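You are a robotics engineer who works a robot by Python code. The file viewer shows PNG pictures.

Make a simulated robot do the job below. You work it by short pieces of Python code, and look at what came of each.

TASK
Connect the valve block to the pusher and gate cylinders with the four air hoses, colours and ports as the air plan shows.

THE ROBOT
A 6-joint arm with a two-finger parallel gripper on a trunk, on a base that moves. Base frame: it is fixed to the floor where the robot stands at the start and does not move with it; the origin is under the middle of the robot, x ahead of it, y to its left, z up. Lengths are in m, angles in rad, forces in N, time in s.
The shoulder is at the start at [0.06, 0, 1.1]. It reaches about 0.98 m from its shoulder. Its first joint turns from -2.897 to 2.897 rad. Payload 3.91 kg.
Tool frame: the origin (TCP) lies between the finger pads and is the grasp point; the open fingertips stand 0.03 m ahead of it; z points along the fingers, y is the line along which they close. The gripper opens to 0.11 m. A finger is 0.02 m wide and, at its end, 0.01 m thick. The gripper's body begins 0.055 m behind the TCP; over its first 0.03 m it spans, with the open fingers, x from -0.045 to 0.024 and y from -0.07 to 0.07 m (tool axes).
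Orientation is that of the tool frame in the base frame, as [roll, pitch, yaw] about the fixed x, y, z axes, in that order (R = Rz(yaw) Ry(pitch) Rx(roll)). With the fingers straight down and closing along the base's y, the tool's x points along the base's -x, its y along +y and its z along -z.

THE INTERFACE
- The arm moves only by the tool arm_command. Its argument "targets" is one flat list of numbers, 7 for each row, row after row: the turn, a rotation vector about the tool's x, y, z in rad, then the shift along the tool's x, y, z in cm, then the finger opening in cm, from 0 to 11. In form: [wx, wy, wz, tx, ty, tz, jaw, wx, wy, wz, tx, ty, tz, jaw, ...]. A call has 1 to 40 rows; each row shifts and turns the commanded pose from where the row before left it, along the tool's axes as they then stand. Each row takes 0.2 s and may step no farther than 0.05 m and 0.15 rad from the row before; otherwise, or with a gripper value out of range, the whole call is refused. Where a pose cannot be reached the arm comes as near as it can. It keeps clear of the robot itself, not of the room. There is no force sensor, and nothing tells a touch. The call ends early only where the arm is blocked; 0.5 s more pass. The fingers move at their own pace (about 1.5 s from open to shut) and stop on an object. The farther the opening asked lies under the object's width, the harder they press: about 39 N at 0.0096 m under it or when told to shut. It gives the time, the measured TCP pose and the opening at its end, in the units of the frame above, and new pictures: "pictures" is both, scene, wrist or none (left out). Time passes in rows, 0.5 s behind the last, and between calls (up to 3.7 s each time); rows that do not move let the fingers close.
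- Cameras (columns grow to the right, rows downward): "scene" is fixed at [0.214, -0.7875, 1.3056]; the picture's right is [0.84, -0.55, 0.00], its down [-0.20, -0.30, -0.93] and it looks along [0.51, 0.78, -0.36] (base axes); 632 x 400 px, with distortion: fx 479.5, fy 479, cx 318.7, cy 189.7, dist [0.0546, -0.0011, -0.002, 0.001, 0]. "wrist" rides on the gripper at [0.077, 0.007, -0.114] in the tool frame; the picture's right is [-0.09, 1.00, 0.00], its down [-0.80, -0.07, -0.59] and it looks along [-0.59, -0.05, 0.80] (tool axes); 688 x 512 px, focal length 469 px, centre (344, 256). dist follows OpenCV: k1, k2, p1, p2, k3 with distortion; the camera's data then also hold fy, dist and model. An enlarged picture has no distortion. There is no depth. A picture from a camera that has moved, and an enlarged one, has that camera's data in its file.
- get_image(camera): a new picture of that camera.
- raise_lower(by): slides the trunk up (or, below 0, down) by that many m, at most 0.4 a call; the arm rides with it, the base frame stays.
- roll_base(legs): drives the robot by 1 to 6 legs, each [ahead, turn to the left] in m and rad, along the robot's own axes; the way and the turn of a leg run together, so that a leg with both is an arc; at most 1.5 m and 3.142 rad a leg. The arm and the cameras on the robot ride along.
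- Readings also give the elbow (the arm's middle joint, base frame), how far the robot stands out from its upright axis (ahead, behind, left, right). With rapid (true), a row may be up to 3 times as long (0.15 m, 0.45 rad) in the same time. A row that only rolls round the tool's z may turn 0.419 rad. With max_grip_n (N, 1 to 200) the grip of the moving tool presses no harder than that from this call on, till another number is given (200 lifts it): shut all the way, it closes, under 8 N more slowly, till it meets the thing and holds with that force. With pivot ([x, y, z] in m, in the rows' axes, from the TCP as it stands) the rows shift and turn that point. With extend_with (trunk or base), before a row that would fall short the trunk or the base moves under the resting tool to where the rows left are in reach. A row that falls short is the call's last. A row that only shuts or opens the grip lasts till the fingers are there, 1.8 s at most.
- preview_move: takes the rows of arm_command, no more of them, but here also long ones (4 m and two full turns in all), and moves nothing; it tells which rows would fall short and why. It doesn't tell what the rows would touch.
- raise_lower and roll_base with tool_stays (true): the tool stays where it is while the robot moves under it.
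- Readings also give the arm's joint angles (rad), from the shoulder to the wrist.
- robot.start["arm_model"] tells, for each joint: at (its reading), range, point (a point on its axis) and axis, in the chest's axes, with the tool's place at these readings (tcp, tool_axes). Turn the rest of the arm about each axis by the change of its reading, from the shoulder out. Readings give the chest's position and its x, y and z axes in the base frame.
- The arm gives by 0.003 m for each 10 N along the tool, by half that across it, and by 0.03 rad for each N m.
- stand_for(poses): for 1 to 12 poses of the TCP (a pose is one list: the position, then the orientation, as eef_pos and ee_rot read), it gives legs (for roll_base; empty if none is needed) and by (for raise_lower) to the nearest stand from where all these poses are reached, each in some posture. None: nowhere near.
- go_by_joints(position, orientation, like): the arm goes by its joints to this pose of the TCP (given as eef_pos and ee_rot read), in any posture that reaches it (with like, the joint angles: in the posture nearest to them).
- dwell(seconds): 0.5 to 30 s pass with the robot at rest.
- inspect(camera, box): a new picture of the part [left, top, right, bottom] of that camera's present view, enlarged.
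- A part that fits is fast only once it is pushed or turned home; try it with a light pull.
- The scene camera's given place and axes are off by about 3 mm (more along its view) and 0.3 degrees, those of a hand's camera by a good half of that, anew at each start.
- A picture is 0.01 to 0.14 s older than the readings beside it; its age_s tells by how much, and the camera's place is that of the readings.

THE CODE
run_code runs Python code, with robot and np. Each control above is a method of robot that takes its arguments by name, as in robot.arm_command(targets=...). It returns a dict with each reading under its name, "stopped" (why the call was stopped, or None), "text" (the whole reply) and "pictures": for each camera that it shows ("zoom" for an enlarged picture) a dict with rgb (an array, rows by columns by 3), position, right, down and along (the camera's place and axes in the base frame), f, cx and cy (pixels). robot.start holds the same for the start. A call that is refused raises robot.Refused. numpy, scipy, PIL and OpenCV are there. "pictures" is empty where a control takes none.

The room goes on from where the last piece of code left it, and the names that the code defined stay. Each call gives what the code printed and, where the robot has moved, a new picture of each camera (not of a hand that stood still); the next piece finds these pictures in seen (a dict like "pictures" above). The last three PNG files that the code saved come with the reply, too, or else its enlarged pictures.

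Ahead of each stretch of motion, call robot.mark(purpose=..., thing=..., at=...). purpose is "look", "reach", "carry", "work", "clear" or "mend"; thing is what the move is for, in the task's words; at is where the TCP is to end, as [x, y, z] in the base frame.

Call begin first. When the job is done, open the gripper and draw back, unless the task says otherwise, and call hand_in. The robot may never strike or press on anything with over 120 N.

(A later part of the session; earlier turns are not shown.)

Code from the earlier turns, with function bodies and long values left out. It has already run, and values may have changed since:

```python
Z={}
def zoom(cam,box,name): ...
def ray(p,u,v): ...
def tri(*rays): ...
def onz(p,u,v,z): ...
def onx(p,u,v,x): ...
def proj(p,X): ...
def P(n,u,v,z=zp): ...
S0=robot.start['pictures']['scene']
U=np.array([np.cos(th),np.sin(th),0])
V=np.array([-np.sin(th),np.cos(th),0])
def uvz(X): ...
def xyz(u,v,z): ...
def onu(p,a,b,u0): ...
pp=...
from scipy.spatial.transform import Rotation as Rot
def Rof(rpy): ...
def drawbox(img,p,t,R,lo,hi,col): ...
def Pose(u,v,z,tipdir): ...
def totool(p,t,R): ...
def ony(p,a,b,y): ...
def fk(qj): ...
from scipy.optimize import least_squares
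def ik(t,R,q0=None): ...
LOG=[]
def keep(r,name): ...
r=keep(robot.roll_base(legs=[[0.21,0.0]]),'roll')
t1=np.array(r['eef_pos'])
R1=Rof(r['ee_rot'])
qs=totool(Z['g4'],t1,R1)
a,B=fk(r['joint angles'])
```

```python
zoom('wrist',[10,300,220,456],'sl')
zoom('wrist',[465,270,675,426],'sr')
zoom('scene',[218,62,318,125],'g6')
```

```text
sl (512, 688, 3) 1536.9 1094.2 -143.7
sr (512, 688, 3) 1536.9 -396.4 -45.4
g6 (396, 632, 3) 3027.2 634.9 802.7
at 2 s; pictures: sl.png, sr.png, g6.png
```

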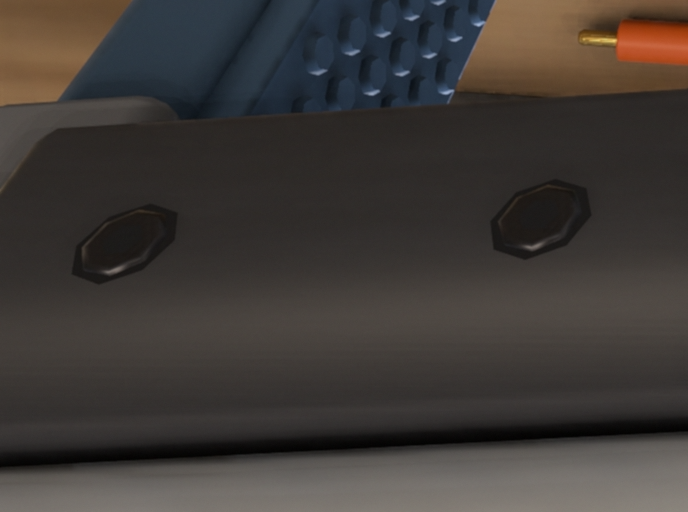

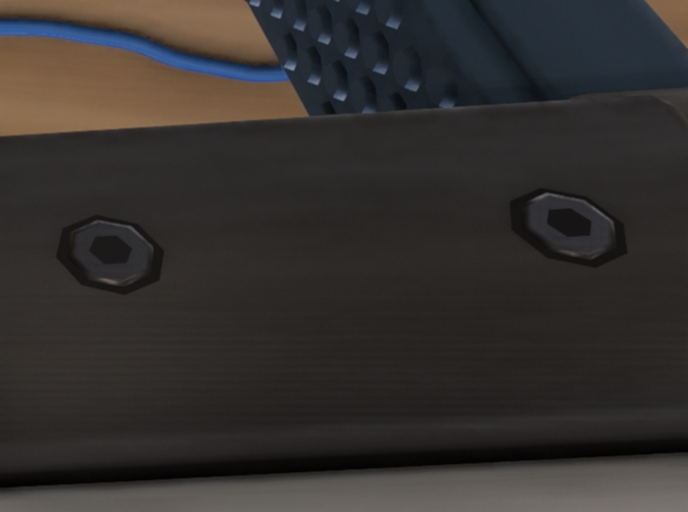

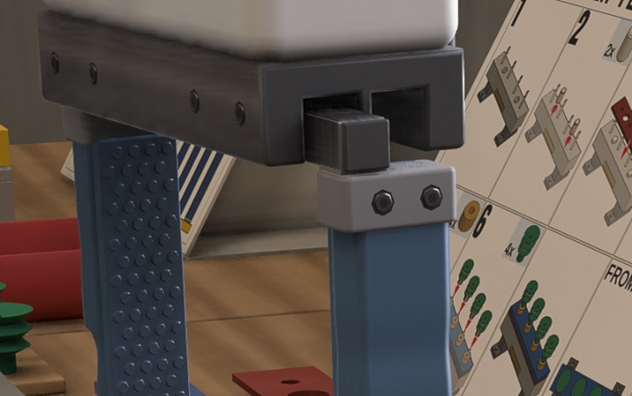

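```python
# hand poses: average of the eef reading, FK and wrist-camera reading
def handpose(r):
    a,B=fk(r['joint angles']);C=np.array(r['chest axes']).T
    return np.array(r['eef_pos']),Rof(r['ee_rot']),C@a+np.array(r['chest position']),C@B
HP={}  # name -> (t,R)
def reg(name,r):
    t,R,tf,Rf=handpose(r)
    Rm=Rot.from_matrix([R,Rf]).mean().as_matrix()
    HP[name]=((t*2+tf)/3,Rm); print(name,'eef',t,'fk',tf,'dR',Rot.from_matrix(R.T@Rf).as_rotvec())
reg('h0',robot.start);reg('h1',r)
WM0=dict(position=np.array([0.0758,0.0074,-0.1142]),R=np.array([[-0.0877,0.9962,0.],[-0.8022,-0.0706,-0.5929],[-0.5905,-0.052,0.8053]]).T)
for nm,h in(('w1','h0'),('w2','h1')):
    q=totool(Z[nm],*HP[h]);print(q['position'],q['right'],q['down'],q['along'])
SM0=dict(position=np.array(S0['position']),R=np.array([S0['right'],S0['down'],S0['along']]).T)
OBS=[] # (cam, zoomname, hand, pointname, u, v, sigma px)
def ob(cam,zn,h,pt,u,v,s=1.5): OBS.append((cam,zn,h,pt,u,v,s))
for pt,zn,u,v in[('tip+-','fl',411,69),('tip--','fl',504,358),('tip++','fr',192,90),('tip-+','fr',150,398)]: ob('w',zn,'h1',pt,u,v,4)
for pt,zn,u,v in[('sc-b','sl',125,243),('sc-a','sl',541,219),('sc+a','sr',110,254),('sc+b','sr',568,227),('rail-','sl',45,128),('rail+','sr',660,90)]: ob('w',zn,'h1',pt,u,v,2 if pt[0]=='s' else 8)
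for pt,u,v in[('sc+b',55,63),('sc+a',94,73),('sc-a',195,101),('sc-b',240,113),('rail-',268,166),('rail+',44,98)]: ob('s','g6','h1',pt,u,v,1.5 if pt[0]=='s' else 4)
ob('s','g5','h1','tip++',126,217,3);ob('s','g5','h1','tip-+',214,205,3)
for pt,u,v in[('sc+b',84,97),('sc+a',99,108),('sc-a',140,150),('sc-b',158,169),('rail-',178,233)]: ob('s','g2','h0',pt,u,v,2 if pt[0]=='s' else 4)
ob('w','w1','h0','B1Rt',119,249);ob('w','w1','h0','B1Rb',386,267);ob('w','w2','h1','B1Rt',139,212);ob('w','w2','h1','B1Rb',494,245)
ob('s','s1',None,'B1Rt',191,239,2);ob('s','s1',None,'B1Rb',111,122,4)
ob('w','w3','h1','O2Rt',218,368);ob('s','s3',None,'O2Rt',531,129,2)
ob('w','w3','h1','B2Rb',302,26);ob('s','s3',None,'B2Rb',208,156,4)
ob('w','fl','h1','O1Rt',90,227);ob('s','s3',None,'O1Rt',203,369,2)
PT0={'B1Rt':[.53,-.316,.865],'B1Rb':[.535,-.27,.865],'O2Rt':[.783,-.4,.865],'B2Rb':[.704,-.36,.865],'O1Rt':[.641,-.42,.865]}
ONTABLE={'B1Rt','B1Rb','O2Rt','B2Rb','O1Rt'}
def camfrom(zn,pos,R):
    p=dict(Z[zn]);p['position']=pos;p['right'],p['down'],p['along']=R[:,0],R[:,1],R[:,2];return p
CAL={}
def BA(ztprior=(0.03,0.003),verbose=True):
    hs=sorted({o[2] for o in OBS if o[2]});ps=sorted({o[3] for o in OBS if o[3] in PT0})
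    g0=np.array([0.03,0.0555,0.01,0.0235,0.025,0.045,-0.068,0.055,-0.06,0.865])
    x0=np.r_[np.zeros(12),g0,np.zeros(6*len(hs)),np.ravel([PT0[k] for k in ps])]
    def unpack(x):
        wp=WM0['position']+x[0:3];wR=WM0['R']@Rot.from_rotvec(x[3:6]).as_matrix()
        sp=SM0['position']+SM0['R']@x[6:9];sR=SM0['R']@Rot.from_rotvec(x[9:12]).as_matrix()
        g=x[12:22];H={h:(HP[h][0]+x[22+6*i:25+6*i],HP[h][1]@Rot.from_rotvec(x[25+6*i:28+6*i]).as_matrix()) for i,h in enumerate(hs)}
        n=22+6*len(hs);Pp={k:x[n+3*i:n+3*i+3] for i,k in enumerate(ps)}
        return wp,wR,sp,sR,g,H,Pp
    def f(x):
        wp,wR,sp,sR,g,H,Pp=unpack(x);res=[]
        zt,yt,w,xs,a,b,zs,yr,zr,zpl=g
        for cam,zn,h,pt,u,v,s in OBS:
            if pt in Pp:
                X=Pp[pt]
                if pt.startswith('T_'): X=H[h][0]+H[h][1]@X
            else:
                sg=lambda c:1 if c=='+' else -1
                if pt.startswith('tip'): L=[sg(pt[3])*w,sg(pt[4])*yt,zt]
                elif pt.startswith('sc'): L=[xs,sg(pt[2])*(a if pt[3]=='a' else b),zs]
                else: L=[xs,sg(pt[4])*yr,zr]
                X=H[h][0]+H[h][1]@np.array(L)
            c=camfrom(zn,H[h][0]+H[h][1]@wp,H[h][1]@wR) if cam=='w' else camfrom(zn,sp,sR)
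            res+=list((proj(c,X)-[u,v])/s)
        res+=list(x[0:3]/0.0017)+list(x[3:6]/0.003)+list(x[6:9]/[0.003,0.003,0.007])+list(x[9:12]/0.005)
        res+=[(zt-ztprior[0])/ztprior[1],(yt-0.0555)/0.0005,(w-0.01)/0.001,(xs-0.024)/0.001]
        for i in range(len(hs)): res+=list(x[22+6*i:25+6*i]/0.0005)+list(x[25+6*i:28+6*i]/0.001)
        res+=[(Pp[k][2]-zpl)/0.0004 for k in ps if k in ONTABLE]
        return np.array(res)
    s=least_squares(f,x0,x_scale=0.001)
    wp,wR,sp,sR,g,H,Pp=unpack(s.x);sd=np.sqrt(np.diag(np.linalg.pinv(s.jac.T@s.jac)))
    CAL.update(wp=wp,wR=wR,sp=sp,sR=sR,g=g,H=H,P=Pp)
    if verbose:
        print('cost',2*s.cost,'n',len(s.fun)-len(s.x));print('wrist',s.x[:6],sd[:6]);print('scene',s.x[6:12],sd[6:12]);print('g',g,'\n sd',sd[12:22])
        for k in Pp: print(k,Pp[k],uvz(Pp[k]))
        for i,o in enumerate(OBS):
            e=s.fun[2*i:2*i+2]
            if np.abs(e).max()>1.8: print('  big',o,e)
BA()
```

```text
h0 eef [ 0.2931 -0.1949  1.1476] fk [ 0.2919 -0.1941  1.1483] dR [-0.0008  0.0023 -0.0006]
h1 eef [ 0.5045 -0.1936  1.1484] fk [ 0.5038 -0.1945  1.1478] dR [-0.0021  0.0033 -0.0004]
[ 0.0758  0.008  -0.1152] [-0.088   0.9961  0.0003] [-0.8015 -0.0706 -0.5938] [-0.5914 -0.0525  0.8046]
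[ 0.0744  0.0069 -0.1136] [-0.0875  0.9961  0.0008] [-0.8012 -0.0699 -0.5943] [-0.5919 -0.0526  0.8043]
cost 24.06353481000953 n 54
wrist [ 0.0026 -0.0012 -0.0009  0.0005  0.0023 -0.0009] [0.0005 0.0001 0.0014 0.0018 0.0012 0.001 ]
scene [ 0.0003  0.0055 -0.0009  0.0004  0.0016  0.0005] [0.0016 0.0017 0.002  0.0021 0.0023 0.0017]
g [ 0.0279  0.0557  0.0098  0.023   0.0252  0.0459 -0.0658  0.0548 -0.0573
  0.8613] 
 sd [0.0015 0.0003 0.0001 0.0004 0.0002 0.0003 0.0014 0.0005 0.0014 0.0019]
B1Rb [ 0.537  -0.2699  0.8612] [ 0.576  -0.1716  0.8612]
B1Rt [ 0.5284 -0.3182  0.8613] [ 0.5759 -0.2207  0.8613]
B2Rb [ 0.7045 -0.3642  0.8612] [ 0.7574 -0.2351  0.8612]
O1Rt [ 0.6423 -0.4232  0.8613] [ 0.7066 -0.304   0.8613]
O2Rt [ 0.7838 -0.4024  0.8612] [ 0.8422 -0.2588  0.8612]
  big ('s', 'g2', 'h0', 'sc+b', 84, 97, 2) [-0.096  -1.9098]
at 2 s; pictures: none, as the robot has not moved
```

```python
from scipy.spatial.transform import Slerp, RotationSpline
from scipy.interpolate import PchipInterpolator
def wcam(p,h):
    q=dict(p);t,R=h;q['position']=t+R@CAL['wp'];M=R@CAL['wR'];q['right'],q['down'],q['along']=M[:,0],M[:,1],M[:,2];return q
def scam(p):
    q=dict(p);q['position']=CAL['sp'];M=CAL['sR'];q['right'],q['down'],q['along']=M[:,0],M[:,1],M[:,2];return q
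def Rtool(yaw,roll=0.,pitch=0.):
    # yaw: direction of the plug tip (tool -x) measured from +U toward +V, degrees. roll about tool x, pitch about tool y
    a=np.radians(yaw);tip=np.cos(a)*U+np.sin(a)*V
    x=-tip;zz=np.array([0,0,-1.]);R=np.array([x,np.cross(zz,x),zz]).T
    return R@Rot.from_euler('xy',np.radians([roll,pitch])).as_matrix()
CMD=dict(t=HP['h1'][0].copy(),R=np.diag([-1.,1,-1]),jaw=11.)
def plan(wps,vmax=0.04,wmax=0.13,nmin=1,ease=True):
    # wps: list of (t,R,jaw); smooth curve through them
    T=np.array([CMD['t']]+[w[0] for w in wps]);Rs=Rot.from_matrix([CMD['R']]+[w[1] for w in wps]);J=np.array([CMD['jaw']]+[w[2] for w in wps])
    d=np.maximum(np.linalg.norm(np.diff(T,axis=0),axis=1)/vmax,(Rs[:-1].inv()*Rs[1:]).magnitude()/wmax);d=np.maximum(d,1e-3)
    s=np.r_[0,np.cumsum(d)]
    Tb=np.array([uvz(t) for t in T]);fp=PchipInterpolator(s,Tb);sl=Slerp(s,Rs)
    n=max(nmin,int(np.ceil(s[-1]*(1.2 if ease else 1)-1e-6)))
    while True:
        w=np.ones(n)
        if ease and n>=4: w[0]=w[-1]=0.4;w[1]=w[-2]=0.8
        ss=np.clip(np.r_[0,np.cumsum(w)]/w.sum()*s[-1],0,s[-1])
        P_=np.array([xyz(*b) for b in fp(ss)]);R_=sl(ss);J_=np.interp(ss,s,J)
        rows=[np.r_[(R_[i].inv()*R_[i+1]).as_rotvec(),100*R_[i].inv().apply(P_[i+1]-P_[i]),J_[i+1]] for i in range(n)]
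        rows=np.array(rows)
        if np.linalg.norm(rows[:,3:6],axis=1).max()<4.9 and np.linalg.norm(rows[:,:3],axis=1).max()<0.148: break
        n+=1
    return rows
def run(rows,end,name,**kw):
    r=robot.arm_command(targets=[float(x) for x in np.ravel(rows)],**kw);keep(r,name)
    CMD.update(t=np.array(end[0]).copy(),R=end[1].copy(),jaw=end[2])
    t,R,tf,Rf=handpose(r);HP[name]=((2*t+tf)/3,R)
    print(name,'rows',len(rows),'t',r['time_s'],'stopped',r['stopped'],'open',r['opening'],'\n  cmd',uvz(CMD['t']),'eef-cmd',1000*uvz(t-CMD['t']),'fk-cmd',1000*uvz(tf-CMD['t']),'dR',Rot.from_matrix(CMD['R'].T@R).as_rotvec(),'trunk',r['chest position'])
    return r
def move(wps,name,vmax=0.04,wmax=0.13,nmin=1,ease=True,**kw):
    return run(plan(wps,vmax,wmax,nmin,ease),wps[-1],name,**kw)
ZP=0.8613
face=onz(scam(Z['s3']),495,99,ZP);print(uvz(face))
Rg=Rtool(-90,8);print('tool z in uvz',uvz(Rg[:,2]),'x',uvz(Rg[:,0]))
for k,(n,a,b) in pp.items(): pass
zt=ZP-0.0078+0.008
pts=np.array([uvz(onz(scam(Z[n]),a,b,zt)) for n,a,b in[('s4',97,250),('s4',130,268),('s4',253,355),('s4',299,385),('s5',28,220),('s8',76,153),('s8',133,197),('s8',178,227),('s8',354,353),('s8',419,398)]]);print(pts)
```

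```text
[ 0.843  -0.2442  0.8613]
tool z in uvz [-0.1392 -0.     -0.9903] x [-0.  1.  0.]
[[ 0.8878  0.4301  0.8615]
 [ 0.8912  0.4005  0.8615]
 [ 0.8913  0.2772  0.8615]
 [ 0.8927  0.2385  0.8615]
 [ 0.8903  0.1863  0.8615]
 [ 0.8921 -0.0119  0.8615]
 [ 0.8896 -0.0661  0.8615]
 [ 0.8909 -0.1013  0.8615]
 [ 0.8903 -0.2254  0.8615]
 [ 0.8909 -0.2633  0.8615]]
at 2 s; pictures: none, as the robot has not moved
```

```python
Rg=Rtool(-90,-8)
G=xyz(0.839,-0.2287,ZP)-Rg[:,2]*(0.028-0.004)
Hh=G-Rg[:,2]*0.04
mid=xyz(0.80,-0.222,1.0)
Rmid=Slerp([0,1],Rot.from_matrix([CMD['R'],Rg]))(0.85).as_matrix()
wps=[(mid,Rmid,4.0),(Hh,Rg,3.0)]
rows=plan(wps);print(robot.preview_move(targets=[float(x) for x in rows.ravel()])['text'])
robot.mark(purpose='reach',thing='right plug of the inner orange hose',at=[float(x) for x in G])
r=run(rows,wps[-1],'h2')
```

```text
every row is in reach
h2 rows 17 t 5.9 stopped None open 0.0348 
  cmd [ 0.8301 -0.2287  0.9247] eef-cmd [-0.0052  1.3508 -1.1772] fk-cmd [-0.3418  0.5177 -0.2989] dR [ 0.     -0.0018 -0.0016] trunk [0.213, -0.0003, 1.1004]
at 6 s; pictures: scene, wrist
```

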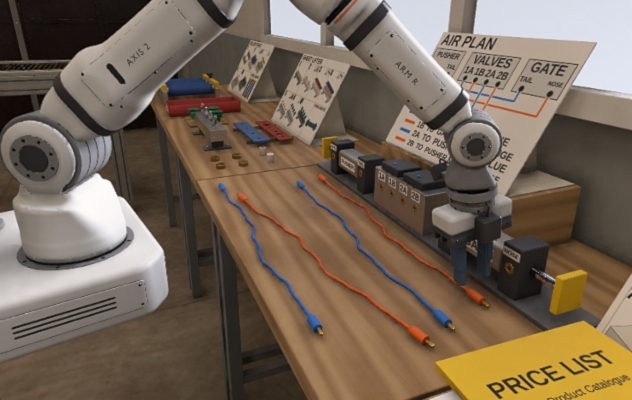

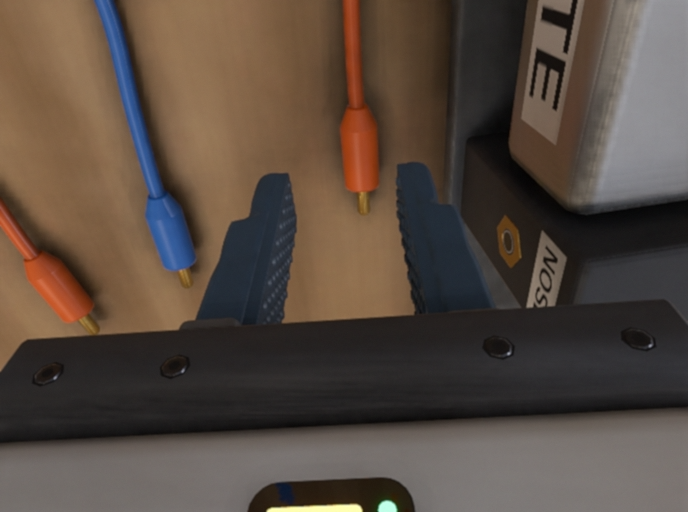

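```python
zoom('wrist',[265,90,440,220],'w4')
zoom('wrist',[450,200,565,285],'w5')
zoom('wrist',[10,185,215,340],'w6')
```

```text
w4 (512, 688, 3) 1844.2 310.6 653.1
w5 (512, 688, 3) 2806.5 -634.2 336.8
w6 (512, 688, 3) 1549.5 1108.7 234.5
at 6 s; pictures: w4.png, w5.png, w6.png
```

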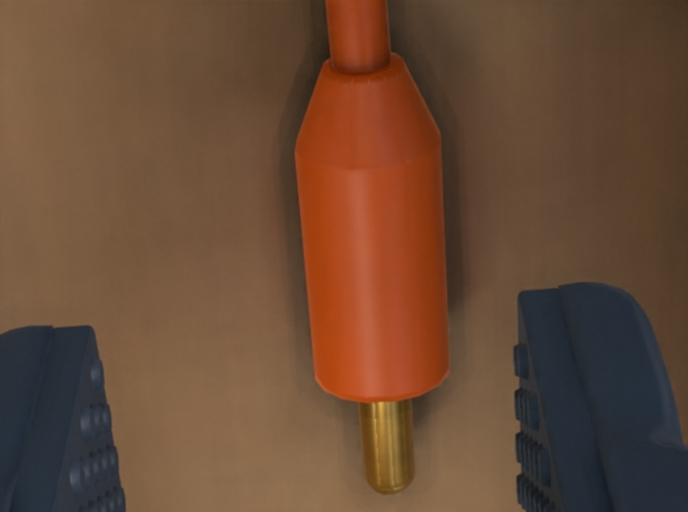

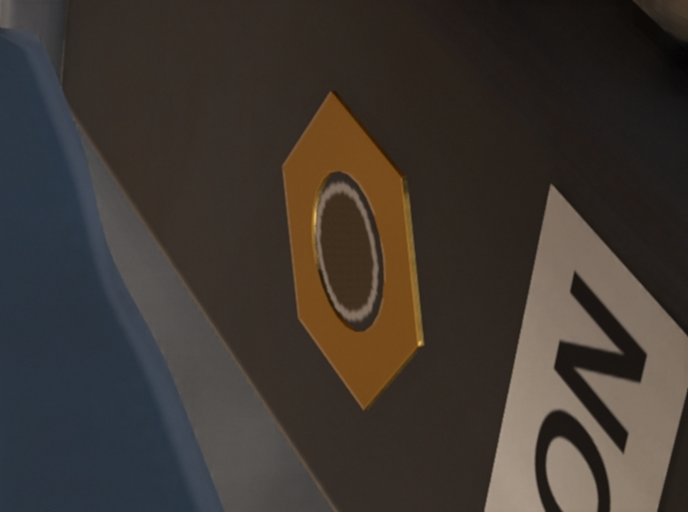

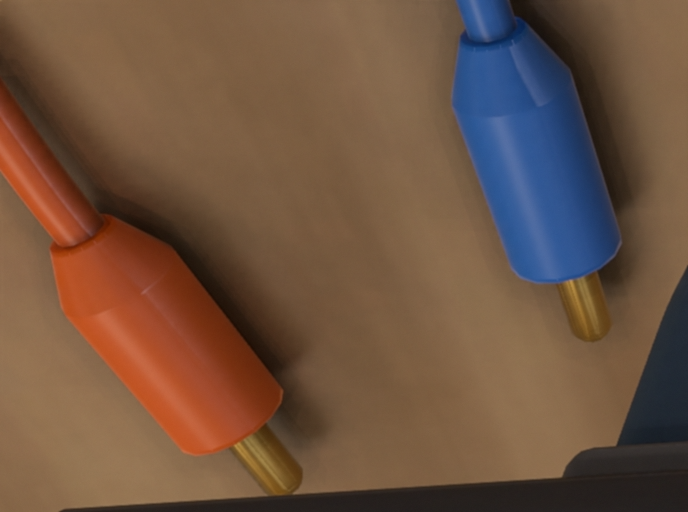

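```python
zoom('scene',[435,240,540,306],'s11')
zoom('scene',[425,195,530,261],'s12')
```

```text
s11 (396, 632, 3) 2879.1 -686.8 -300.1
s12 (396, 632, 3) 2882.9 -630.3 -32.3
at 6 s; pictures: s11.png, s12.png
```

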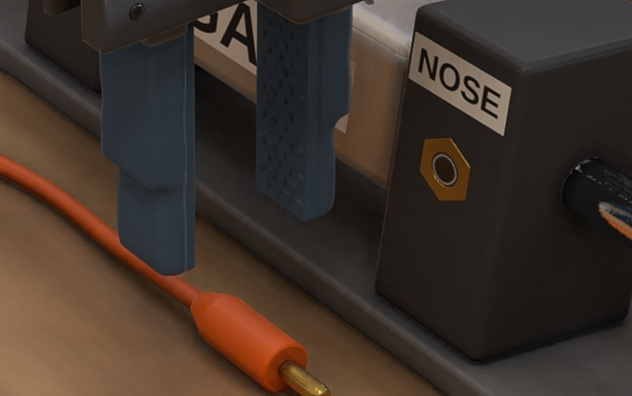

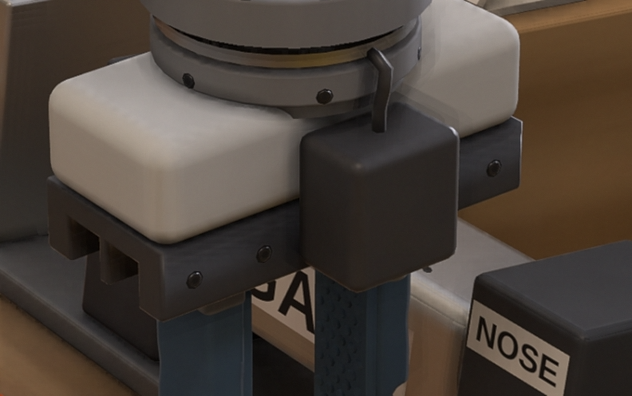

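```python
r=robot.get_image(camera='wrist');print(r['text'])
ob('w','w4','h2','O2Rt',389,486,3);ob('w','w5','h2','GN',348,251,2);ob('s','s11',None,'GN',445.5,169.5,1);ob('s','s8',None,'GN',397,276,1)
ob('w','w6','h2','B2Rb',489,23,3);ob('w','w6','h2','O1Rt',286,482,4)
PT0['GN']=list(xyz(.89,-.243,.911))
BA()
def hp(h): return CAL['H'].get(h,HP[h])
c=wcam(Z['w4'],hp('h2'));ZP=CAL['g'][-1]
A=onz(c,382.5,374,ZP);B=onz(c,368,146,ZP);print('face',uvz(A),'cyl back',uvz(B),'len',np.linalg.norm(A-B),'dia',np.linalg.norm(onz(c,296,152,ZP)-onz(c,441,138,ZP)),'tip',uvz(onz(c,389,486,ZP)),'back',uvz(onz(c,360,60,ZP)))
d=uvz(A-B);print('yaw',np.degrees(np.arctan2(d[1],d[0])))
qs=totool(scam(Z['s11']),*hp('h2'))
print(ony(qs,194,268,-.0157),ony(qs,256,188,.0157),ony(qs,302,220,.0157))
qs=totool(c,*hp('h2'));print(ony(qs,94,325,-.0157),ony(qs,519,291,.0157))
print('GN top', uvz(onu(scam(Z['s11']),527,67,0.8905)),uvz(onu(scam(Z['s11']),416,8,0.8905)))
```

```text
taken
cost 31.62521715362106 n 63
wrist [ 0.0029 -0.0012 -0.0012 -0.0001  0.0029 -0.0011] [0.0004 0.0001 0.0014 0.0015 0.001  0.0009]
scene [ 0.0006  0.0055 -0.0039 -0.0002  0.0026 -0.0001] [0.0015 0.0017 0.0012 0.0021 0.002  0.0013]
g [ 0.028   0.0558  0.0098  0.0231  0.0252  0.046  -0.0661  0.0549 -0.0575
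  0.8592] 
 sd [0.0014 0.0002 0.0001 0.0003 0.0002 0.0003 0.0014 0.0005 0.0014 0.0016]
B1Rb [ 0.5384 -0.2701  0.8593] [ 0.5774 -0.1715  0.8593]
B1Rt [ 0.5296 -0.3186  0.8593] [ 0.5773 -0.2209  0.8593]
B2Rb [ 0.7071 -0.3649  0.859 ] [ 0.7601 -0.2353  0.859 ]
GN [ 0.831  -0.3992  0.9116] [ 0.8881 -0.2474  0.9116]
O1Rt [ 0.6444 -0.4241  0.8593] [ 0.7087 -0.3046  0.8593]
O2Rt [ 0.7866 -0.4033  0.8593] [ 0.8451 -0.2592  0.8593]
  big ('s', 'g2', 'h0', 'sc+b', 84, 97, 2) [-0.1092 -2.0142]
face [ 0.8452 -0.2452  0.8592] cyl back [ 0.8453 -0.2191  0.8592] len 0.02603151508669392 dia 0.01495890884515837 tip [ 0.8451 -0.2596  0.8592] back [ 0.8451 -0.2103  0.8592]
yaw -90.19798566542167
[-0.0068 -0.0157  0.0311] [0.0065 0.0157 0.0256] [-0.0114  0.0157  0.0255]
[ 0.0163 -0.0157  0.0143] [ 0.0241  0.0157 -0.0019]
GN top [ 0.8905 -0.2658  0.9509] [ 0.8905 -0.2269  0.9494]
at 6 s; pictures: none, as the robot has not moved
```

```python
qs=totool(c,*hp('h2'));print(onz(qs,94,325,.028),onz(qs,519,291,.028))
qs=totool(scam(Z['s11']),*hp('h2'))
print(onz(qs,194,268,.028),onz(qs,256,188,.028),onz(qs,302,220,.028))
print('hand',uvz(hp('h2')[0]),'cmd',uvz(CMD['t']))
ZT=ZP-0.0075
Gc=xyz(0.8452,-0.2452+0.0155,ZP)
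Rg=Rtool(-90.2,-8)
G=Gc-Rg[:,1]*0.005-Rg[:,2]*(0.028-0.003)
for nm,L in[('rail corner',[0,.055,-.0575]),('near tip outer',[0,-.0255,.028]),('near tip inner',[0,-.0165,.028]),('far tip inner',[0,.0165,.028]),('far tip outer',[0,.0265,.028])]:
    print(nm,uvz(G+Rg@np.array(L)))
print(ZT)
```

```text
[ 0.0097 -0.018   0.028 ] [0.0097 0.0182 0.028 ]
[-0.0101 -0.0184  0.028 ] [0.0092 0.018  0.028 ] [-0.0088  0.018   0.028 ]
hand [ 0.8298 -0.2277  0.9241] cmd [ 0.8301 -0.2287  0.9247]
rail corner [ 0.8832 -0.2298  0.9479]
near tip outer [ 0.8154 -0.2296  0.852 ]
near tip inner [ 0.8243 -0.2296  0.8533]
far tip inner [ 0.857  -0.2297  0.8579]
far tip outer [ 0.8669 -0.2298  0.8593]
0.8517447465529405
at 6 s; pictures: none, as the robot has not moved
```

```python
def stepjaw(rows,j,frm=0): rows=rows.copy();rows[frm:,6]=j;return rows
def chain(segs):
    # segs: list of (wps, jaw, kwargs) -> rows ; CMD is restored
    save=dict(CMD);out=[]
    for wps,j,kw in segs:
        if wps is None: out.append(np.array([[0,0,0,0,0,0,j]]*kw.get('n',1),float));CMD['jaw']=j;continue
        w=[(a,b,j) for a,b in wps];out.append(stepjaw(plan(w,**kw),j));CMD.update(t=w[-1][0],R=w[-1][1],jaw=j)
    end=(CMD['t'],CMD['R'],CMD['jaw']);CMD.update(save)
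    return np.vstack(out),end
Rg2=Rtool(-90.2,-5)
G2=xyz(0.835,-0.2297,ZP)-Rg2[:,2]*(0.028-0.005)
rows,end=chain([([(G,Rg)],3.0,dict(nmin=5)),([(G2,Rg2)],3.0,dict(nmin=2)),(None,0.,{})])
print(rows)
robot.mark(purpose='reach',thing='right plug of the inner orange hose',at=[float(x) for x in G2])
r=run(rows,end,'h3')
```

```text
[[ 0.     -0.0001  0.0004 -0.0114  0.01    0.4929  3.    ]
 [ 0.     -0.0001  0.0008 -0.0228  0.0201  0.9858  3.    ]
 [-0.     -0.0001  0.001  -0.0283  0.0251  1.2323  3.    ]
 [ 0.     -0.0001  0.0008 -0.0225  0.0201  0.9858  3.    ]
 [-0.     -0.0001  0.0004 -0.0112  0.0101  0.4929  3.    ]
 [ 0.0262 -0.      0.     -0.0018 -0.1948  0.0306  3.    ]
 [ 0.0262  0.     -0.     -0.0018 -0.194   0.0357  3.    ]
 [ 0.      0.      0.      0.      0.      0.      0.    ]]
h3 rows 8 t 8.4 stopped None open 0.0136 
  cmd [ 0.833  -0.2297  0.8822] eef-cmd [ 1.1272  0.218  -0.2572] fk-cmd [ 1.3248 -0.9056  0.5159] dR [ 0.0047 -0.0043  0.0028] trunk [0.213, -0.0003, 1.1003]
at 8 s; pictures: scene, wrist
```

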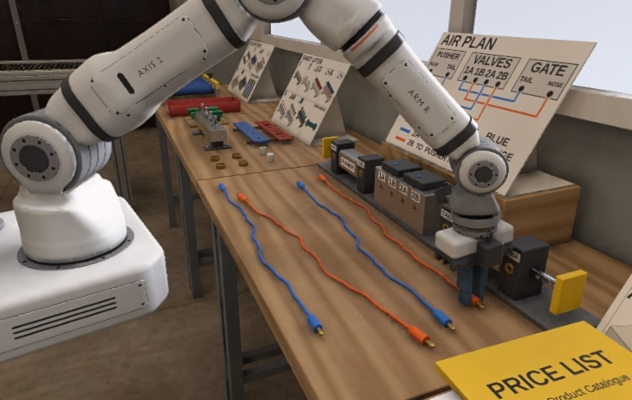

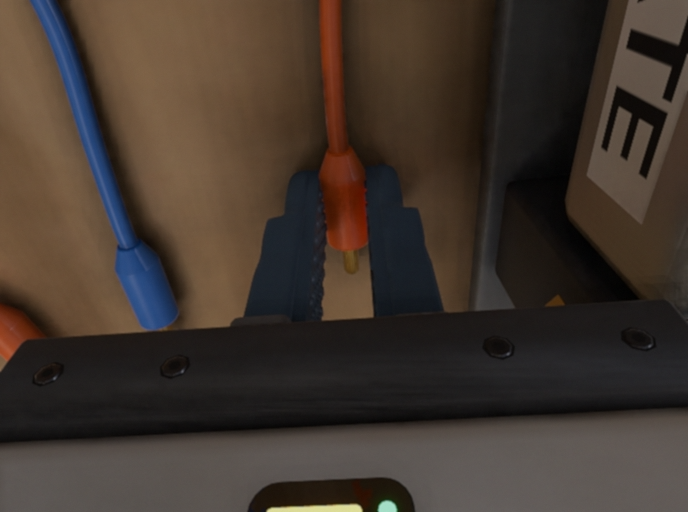

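```python
zoom('wrist',[250,135,440,277],'w7')
zoom('scene',[440,260,545,326],'s13')
```

```text
w7 (512, 688, 3) 1691.4 340.4 436.3
s13 (396, 632, 3) 2879.1 -715.6 -418.3
at 8 s; pictures: w7.png, s13.png
```

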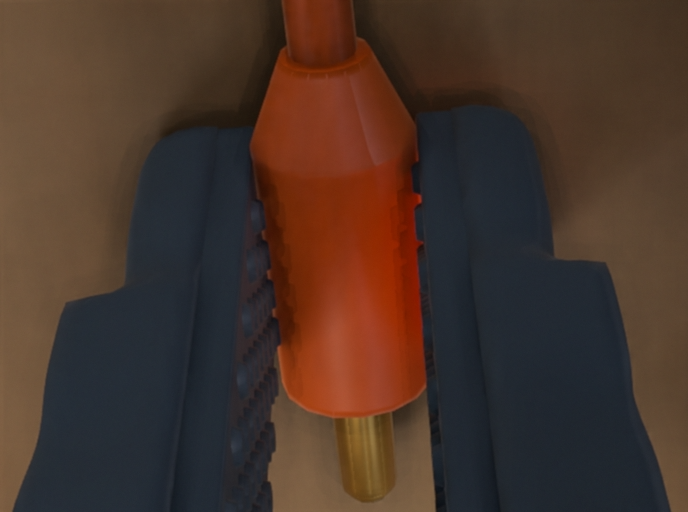

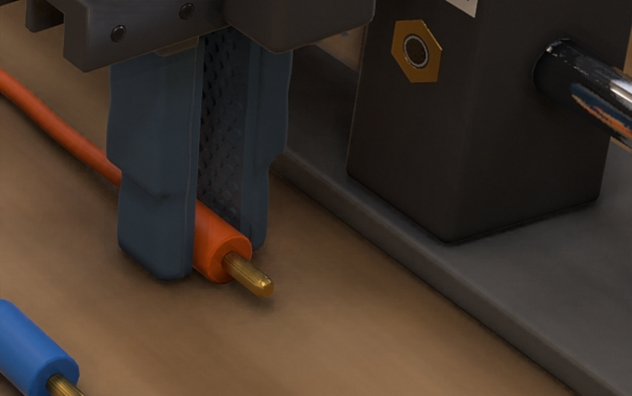

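```python
h=hp('h3');cw=totool(wcam(Z['w7'],h),*h);cs=totool(scam(Z['s13']),*h)
print('tip',tri(ray(cw,369,494),ray(cs,267,289)));print('face',tri(ray(cw,354,388),ray(cs,231,262)))
print('by y=0',onz(cw,369,494,.023),onz(cw,354,388,.023),onz(cw,333,138,.023),'dia',np.linalg.norm(onz(cw,250,146,.023)-onz(cw,416,131,.023)))
TIP=np.array([-0.030,0,0.0228])
GN=CAL['P']['GN']
R0t=Rtool(0)
pre=GN-U*0.012-R0t@TIP
w1=(CMD['t']+xyz(-0.003,0,0.025),Rtool(-80,-4))
w2=(np.array(xyz(0.833,-0.244,pre[2])),Rtool(-25,0))
rows,end=chain([([w1,w2,(pre,R0t)],0.,dict(vmax=0.02))])
print(uvz(pre),len(rows))
robot.mark(purpose='carry',thing='orange hose plug to gate nose port',at=[float(x) for x in pre])
r=run(rows,end,'h4')
```

```text
tip (array([-0.0301, -0.0002,  0.0228]), [np.float64(0.0004066972026558085), np.float64(0.0004066972026557578)])
face (array([-0.0166, -0.0007,  0.0228]), [np.float64(0.00038049343056222783), np.float64(0.00038049343056228215)])
by y=0 [-0.0306  0.0001  0.023 ] [-0.0171 -0.0004  0.023 ] [ 0.0104 -0.0001  0.023 ] dia 0.015011707972311944
[ 0.8461 -0.2474  0.9344] 15
h4 rows 15 t 11.9 stopped None open 0.0137 
  cmd [ 0.8461 -0.2474  0.9344] eef-cmd [2.1111 0.8633 0.5807] fk-cmd [1.9099 0.5437 0.4154] dR [-0.0006  0.     -0.0016] trunk [0.2131, -0.0004, 1.1003]
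at 12 s; pictures: scene, wrist
```

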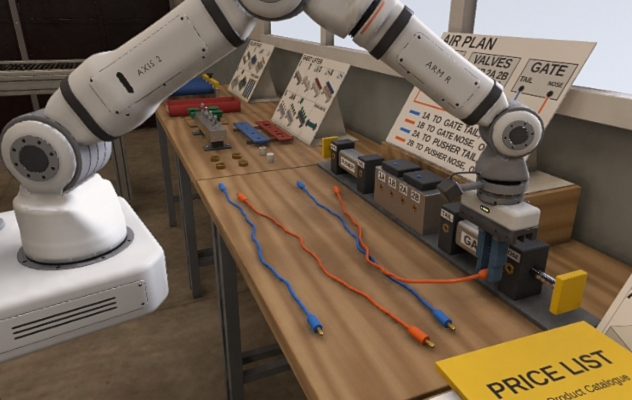

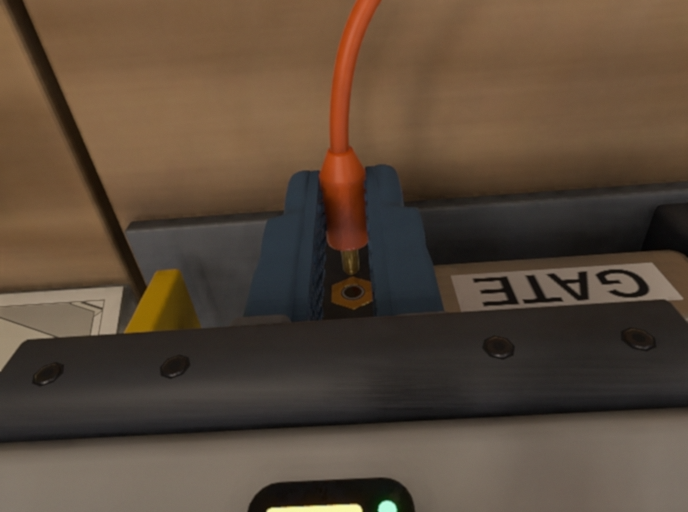

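```python
zoom('wrist',[292,235,407,320],'w8')
zoom('scene',[450,235,555,301],'s14')
zoom('wrist',[250,135,440,277],'w9')
```

```text
w8 (512, 688, 3) 2806.5 311.1 127.4
s14 (396, 632, 3) 2882.9 -776.4 -270.5
w9 (512, 688, 3) 1691.4 340.4 436.3
at 12 s; pictures: w8.png, s14.png, w9.png
```

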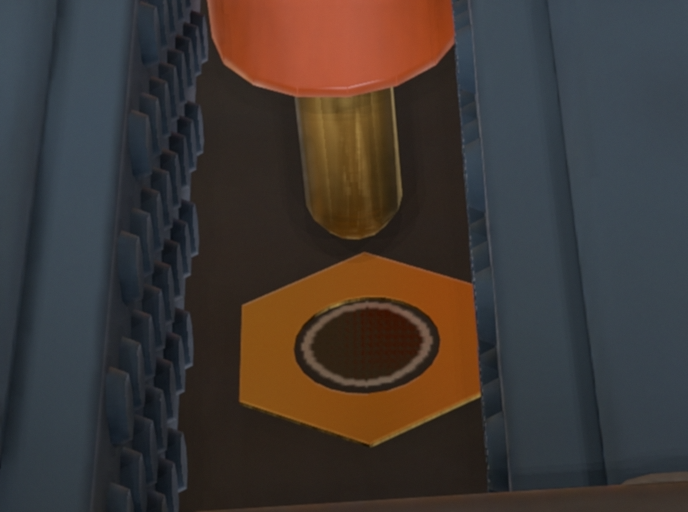

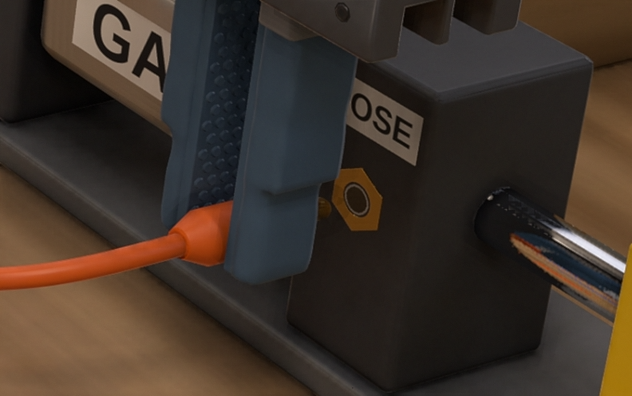

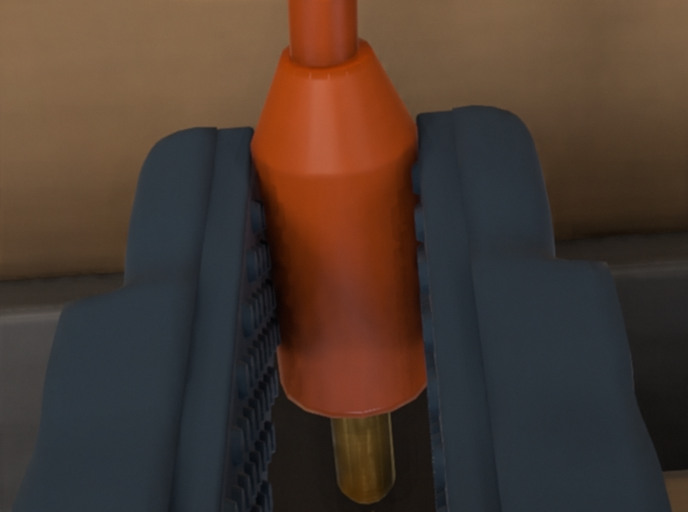

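```python
h=hp('h4');cw=wcam(Z['w8'],h);cs=scam(Z['s14'])
T,e1=tri(ray(cw,355,191),ray(cs,320.5,208.5));Pq,e2=tri(ray(cw,367,344),ray(cs,356,199))
print('ball',uvz(T),e1,'port',uvz(Pq),e2,'port-ball mm',1000*uvz(Pq-T))
print('ball tool',h[1].T@(T-h[0]))
c9=totool(wcam(Z['w9'],h),*h)
print(onz(c9,366,474,.023),onz(c9,354,388,.023),onz(c9,333,138,.023))
# port size
for a,b in[((295,349),(439,340)),((240,353),(480,339))]:
    print(np.linalg.norm(onu(cw,*a,Pq@U)-onu(cw,*b,Pq@U)))
w=seen['wrist'];cc=wcam(w,h)
A=onz(cc,130,222,ZT+0.01);B=onz(cc,687,181,ZT+0.01);print(uvz(A),uvz(B))
```

```text
ball [ 0.8766 -0.2465  0.9112] [np.float64(0.00011236354600706123), np.float64(0.00011236354600670423)] port [ 0.8888 -0.2466  0.9115] [np.float64(0.0002989673427573568), np.float64(0.0002989673427571473)] port-ball mm [12.1907 -0.0913  0.2454]
ball tool [-0.0285  0.0001  0.0237]
[-0.0279 -0.      0.023 ] [-0.0171 -0.0004  0.023 ] [ 0.0104 -0.0001  0.023 ]
0.0093763423454545
0.015623116467224278
[ 0.8793 -0.3511  0.8617] [ 0.8794 -0.0954  0.8617]
at 12 s; pictures: none, as the robot has not moved
```

```python
def line(steps,jaw):
    # steps: list of (du,dv,dz) in mm, bench axes
    rows=[];t=CMD['t'].copy()
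    for s in steps:
        d=xyz(*s)/1000;rows.append(np.r_[0,0,0,100*CMD['R'].T@d,jaw]);t=t+d
    return np.array(rows),(t,CMD['R'],jaw)
rows,end=line([(4,-.1,.2),(6,0,0),(6,0,0),(5,0,0),(3.5,0,0),(2.3,0,0)],0.)
robot.mark(purpose='work',thing='push orange hose plug into gate nose port',at=[float(x) for x in end[0]])
r=run(rows,end,'h5')
zoom('wrist',[250,135,440,277],'w10')
zoom('scene',[460,235,565,301],'s15')
```

```text
h5 rows 6 t 13.7 stopped None open 0.0137 
  cmd [ 0.8729 -0.2475  0.9346] eef-cmd [-5.3278  0.0419  0.3807] fk-cmd [-4.1172  0.2672 -0.3401] dR [-0.0056  0.011  -0.0045] trunk [0.2106, 0.001, 1.0996]
w10 (512, 688, 3) 1691.4 340.4 436.3
s15 (396, 632, 3) 2886.5 -836.2 -270.8
at 14 s; pictures: scene, wrist, w10.png, s15.png
```

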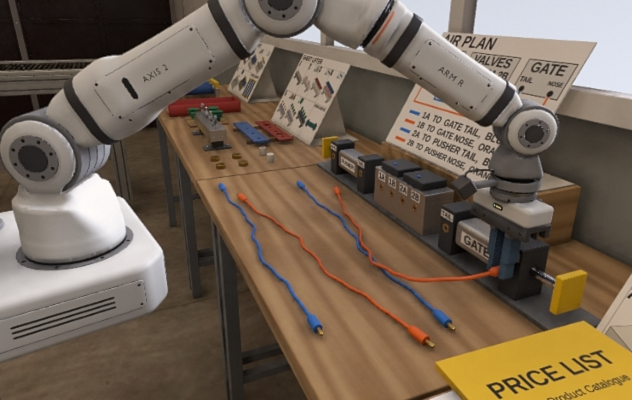

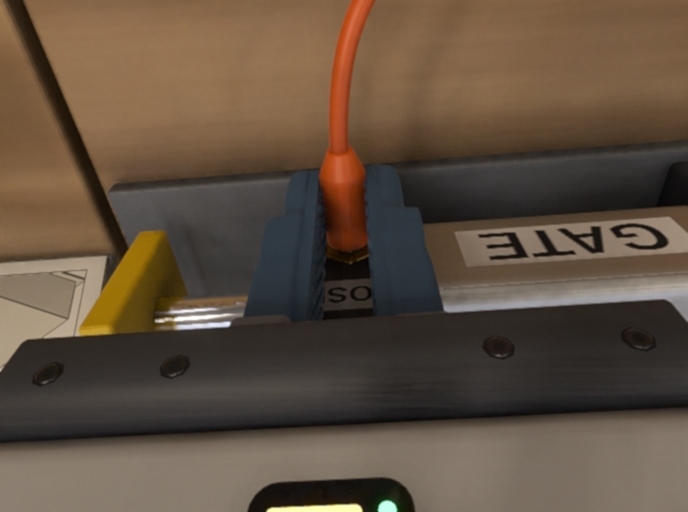

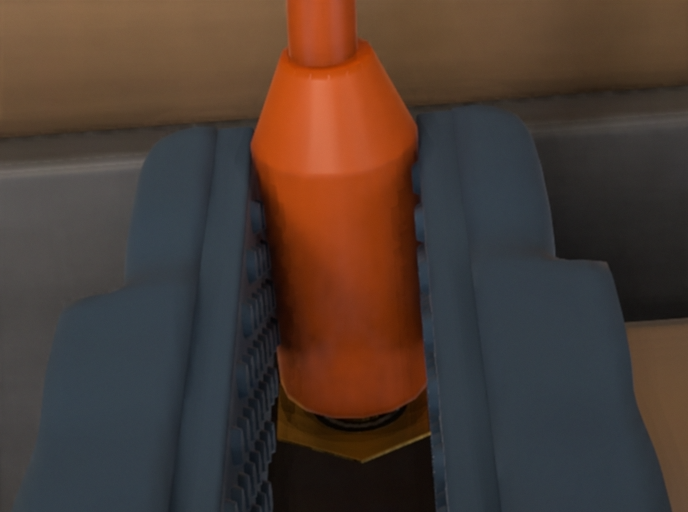

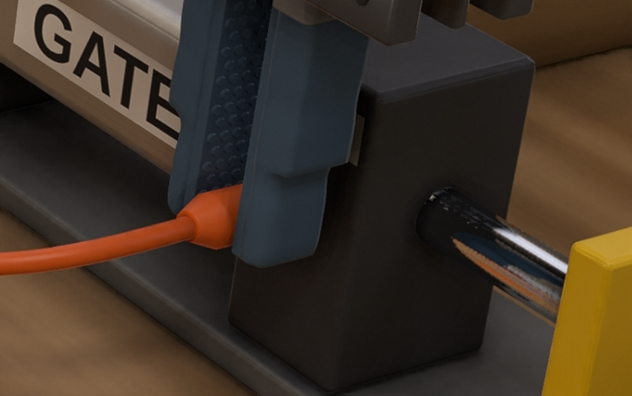

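```python
print(r['text'])
for n,x in LOG: print(n,x['robot x, y, heading'],x['chest position'],x['chest axes'][2])
h4=hp('h4');vt=onu(wcam(Z['w8'],h4),372,443,Pq@U);print('top vertex',uvz(vt))
h=hp('h5');c=wcam(Z['w10'],h)
v2=onz(c,363,459,vt[2]);f2=onz(c,354,388,(h[0]+h[1]@[-.017,0,.0232])[2]);print('vertex now',uvz(v2),'face',uvz(f2))
b1=onz(scam(Z['s14']),178,246,.9115);b2=onz(scam(Z['s15']),186,229,.9115)
print(uvz(ony({**scam(Z['s14'])},178,246,b1[1])),uvz(b1),uvz(b2))
def onv(p,a,b,v0):
    o,d=ray(p,a,b);return o+d*(v0-o@V)/(d@V)
print(uvz(onv(scam(Z['s14']),178,246,-.2466)),uvz(onv(scam(Z['s15']),186,229,-.2466)))
zoom('wrist',[292,205,407,290],'w11')
```

```text
time_s: 13.7
eef_pos: [0.8108, -0.3957, 0.935]
ee_rot: [3.136, -0.011, 2.97]
opening: 0.0137
joint angles: [0.632, 0.929, 0.0, 1.22, 0.0, 1.005, -0.459]
elbow: [0.5481, -0.2017, 1.3099]
joints allow a turn about the tool's z of: [3.316, -2.443]
trunk travel left (down, up): [-0.525, 0.085]
robot x, y, heading: [0.2123, 0.0001, -0.0]
stands out: [0.66, 0.26, 0.263, 0.456]
chest position: [0.2106, 0.001, 1.0996]
chest axes: [[1.0, -0.0003, 0.0012], [0.0003, 1.0, -0.0006], [-0.0012, 0.0006, 1.0]]
start [-0.0001, -0.0035, 0.003] [-0.0007, 0.0003, 1.1003] [0.0, 0.0, 1.0]
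roll [0.2123, 0.0001, -0.0] [0.2116, -0.0003, 1.0996] [-0.0005, 0.0, 1.0]
h2 [0.2123, 0.0001, -0.0] [0.213, -0.0003, 1.1004] [0.0001, 0.0, 1.0]
h3 [0.2123, 0.0001, -0.0] [0.213, -0.0003, 1.1003] [0.0001, 0.0, 1.0]
h4 [0.2123, 0.0001, -0.0] [0.2131, -0.0004, 1.1003] [0.0003, 0.0, 1.0]
h5 [0.2123, 0.0001, -0.0] [0.2106, 0.001, 1.0996] [-0.0012, 0.0006, 1.0]
top vertex [ 0.8888 -0.2466  0.9213]
vertex now [ 0.8864 -0.247   0.9213] face [ 0.8849 -0.2476  0.9114]
[ 0.8287 -0.2471  0.9115] [ 0.8287 -0.2471  0.9115] [ 0.8505 -0.2471  0.9115]
[ 0.8292 -0.2466  0.9111] [ 0.851  -0.2466  0.9111]
w11 (512, 688, 3) 2806.5 311.1 306.9
at 14 s; pictures: w11.png
```

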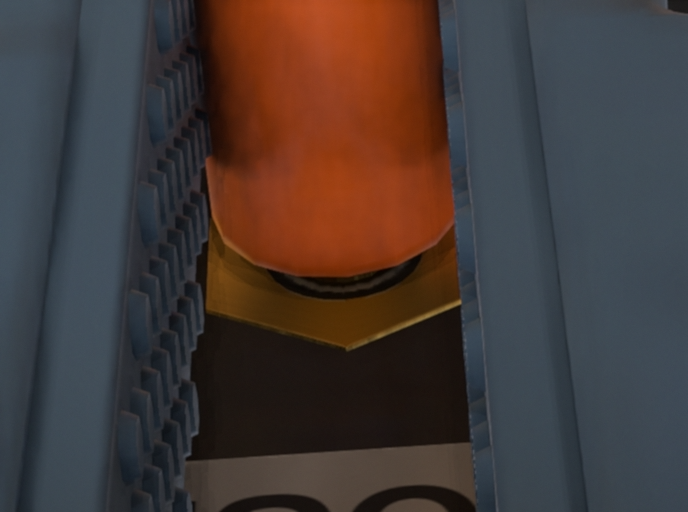

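```python
rows,end=line([(2,0,0),(2,0,0)],0.)
r=run(rows,end,'h6');print(r['chest axes'])
zoom('wrist',[292,205,407,290],'w12')
zoom('scene',[460,235,565,301],'s16')
```

```text
h6 rows 2 t 14.4 stopped None open 0.0137 
  cmd [ 0.8769 -0.2475  0.9346] eef-cmd [-4.1382  0.5594  1.2807] fk-cmd [-3.4373  0.7094  0.528 ] dR [-0.0046  0.011  -0.0045] trunk [0.2111, 0.0008, 1.0995]
[[1.0, -0.0003, 0.0008], [0.0003, 1.0, -0.0005], [-0.0008, 0.0005, 1.0]]
w12 (512, 688, 3) 2806.5 311.1 306.9
s16 (396, 632, 3) 2886.5 -836.2 -270.8
at 14 s; pictures: scene, wrist, w12.png, s16.png
```

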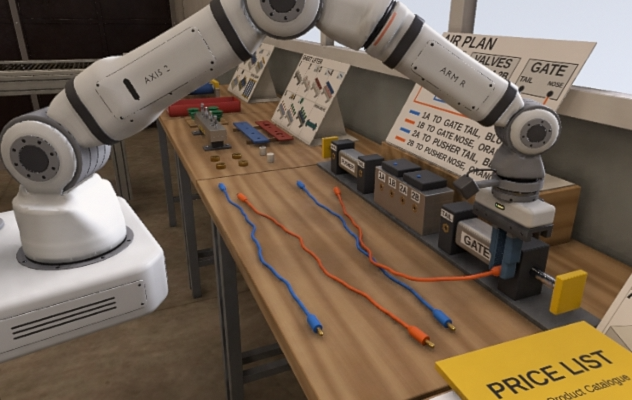

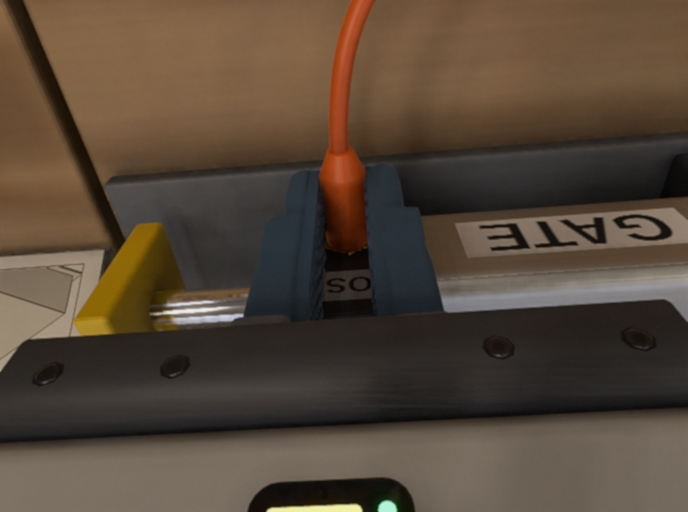

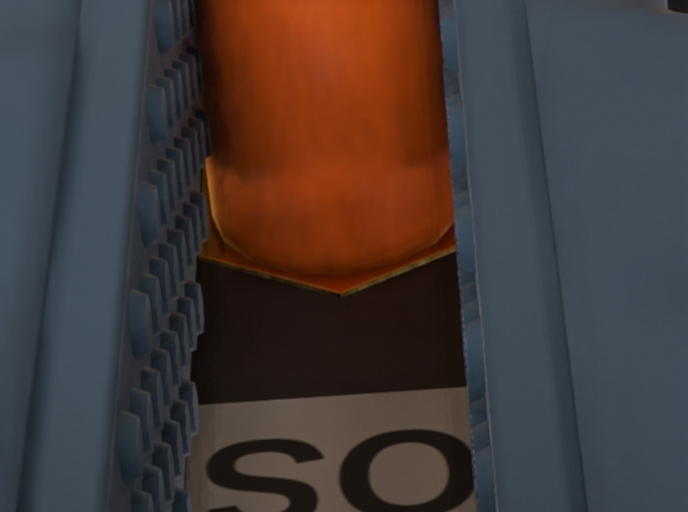

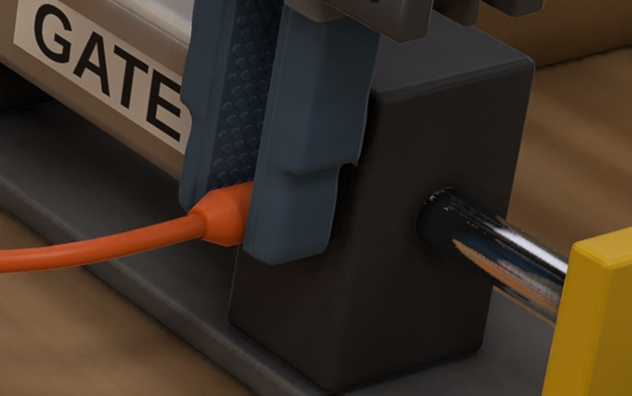

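```python
rows,end=line([(-4,0,0),(-3,0,0)],0.)
robot.mark(purpose='work',thing='light pull on the plug in gate nose port',at=[float(x) for x in end[0]])
r=run(rows,end,'h7');print(r['chest axes'])
zoom('wrist',[292,205,407,290],'w13')
zoom('scene',[290,165,420,265],'s17')
```

```text
h7 rows 2 t 14.9 stopped None open 0.0137 
  cmd [ 0.8699 -0.2475  0.9346] eef-cmd [2.6474 0.6228 0.9807] fk-cmd [ 3.2841  1.3016 -1.037 ] dR [-0.0036 -0.002  -0.0016] trunk [0.2129, 0.0009, 1.0991]
[[1.0, -0.0003, -0.0005], [0.0003, 1.0, -0.0001], [0.0005, 0.0001, 1.0]]
w13 (512, 688, 3) 2806.5 311.1 306.9
s17 (396, 632, 3) 1897.4 172.9 97.6
at 15 s; pictures: scene, wrist, w13.png, s17.png
```

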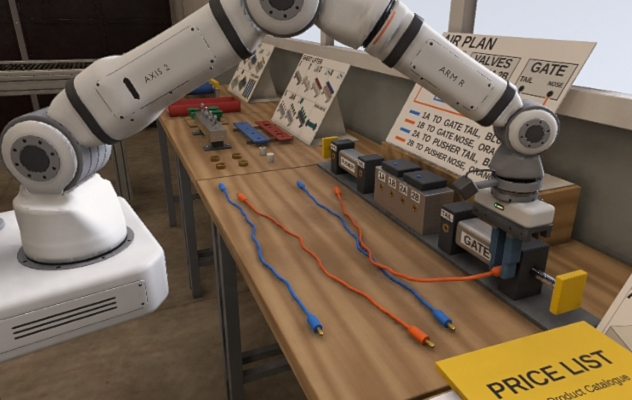

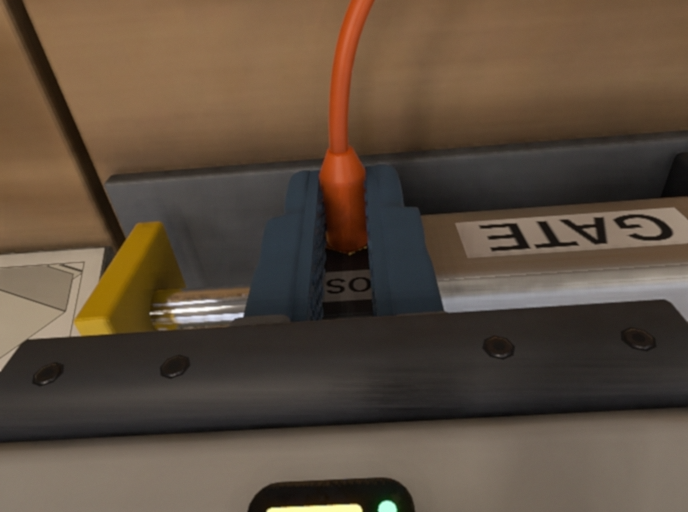

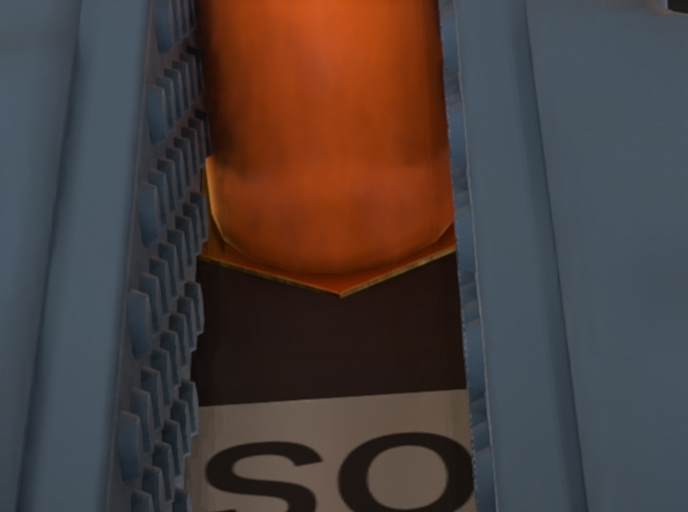

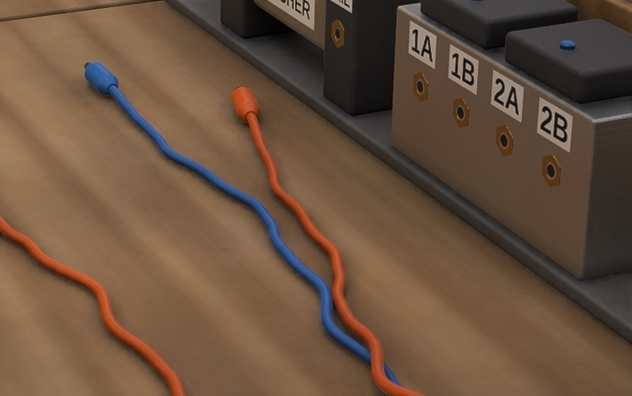

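```python
zoom('scene',[310,170,370,210],'s18')
ob('w','w8','h4','GN',367,344,2)
BA(verbose=False);print(CAL['g'],uvz(CAL['P']['GN']))
ZP=CAL['g'][-1];GN=CAL['P']['GN']
# the ports all lie at one height: intersect with that plane
PORT={}
for k,(n,a,b) in pp.items():
    X=onz(scam(Z[n]),a,b,GN[2]);X2=onu(scam(Z[n]),a,b,GN@U);PORT[k]=X2;print(k,uvz(X),uvz(X2))
```

```text
s18 (396, 632, 3) 4739.6 105.9 194.4
[ 0.0282  0.0559  0.0098  0.0232  0.0253  0.0461 -0.0659  0.0549 -0.0573
  0.8594] [ 0.8882 -0.247   0.9119]
PN [0.8889 0.4127 0.9119] [0.8882 0.4112 0.9124]
PT [0.889  0.254  0.9119] [0.8882 0.2525 0.9125]
1A [0.8889 0.1508 0.9119] [0.8882 0.1496 0.9124]
1B [0.8884 0.1052 0.9119] [0.8882 0.1049 0.9121]
2A [0.8886 0.0605 0.9119] [0.8882 0.0599 0.9122]
2B [0.8889 0.016  0.9119] [0.8882 0.0151 0.9124]
GT [ 0.8877 -0.0874  0.9119] [ 0.8882 -0.0867  0.9115]
GN [ 0.888  -0.2471  0.9119] [ 0.8882 -0.2469  0.9117]
at 15 s; pictures: s18.png
```

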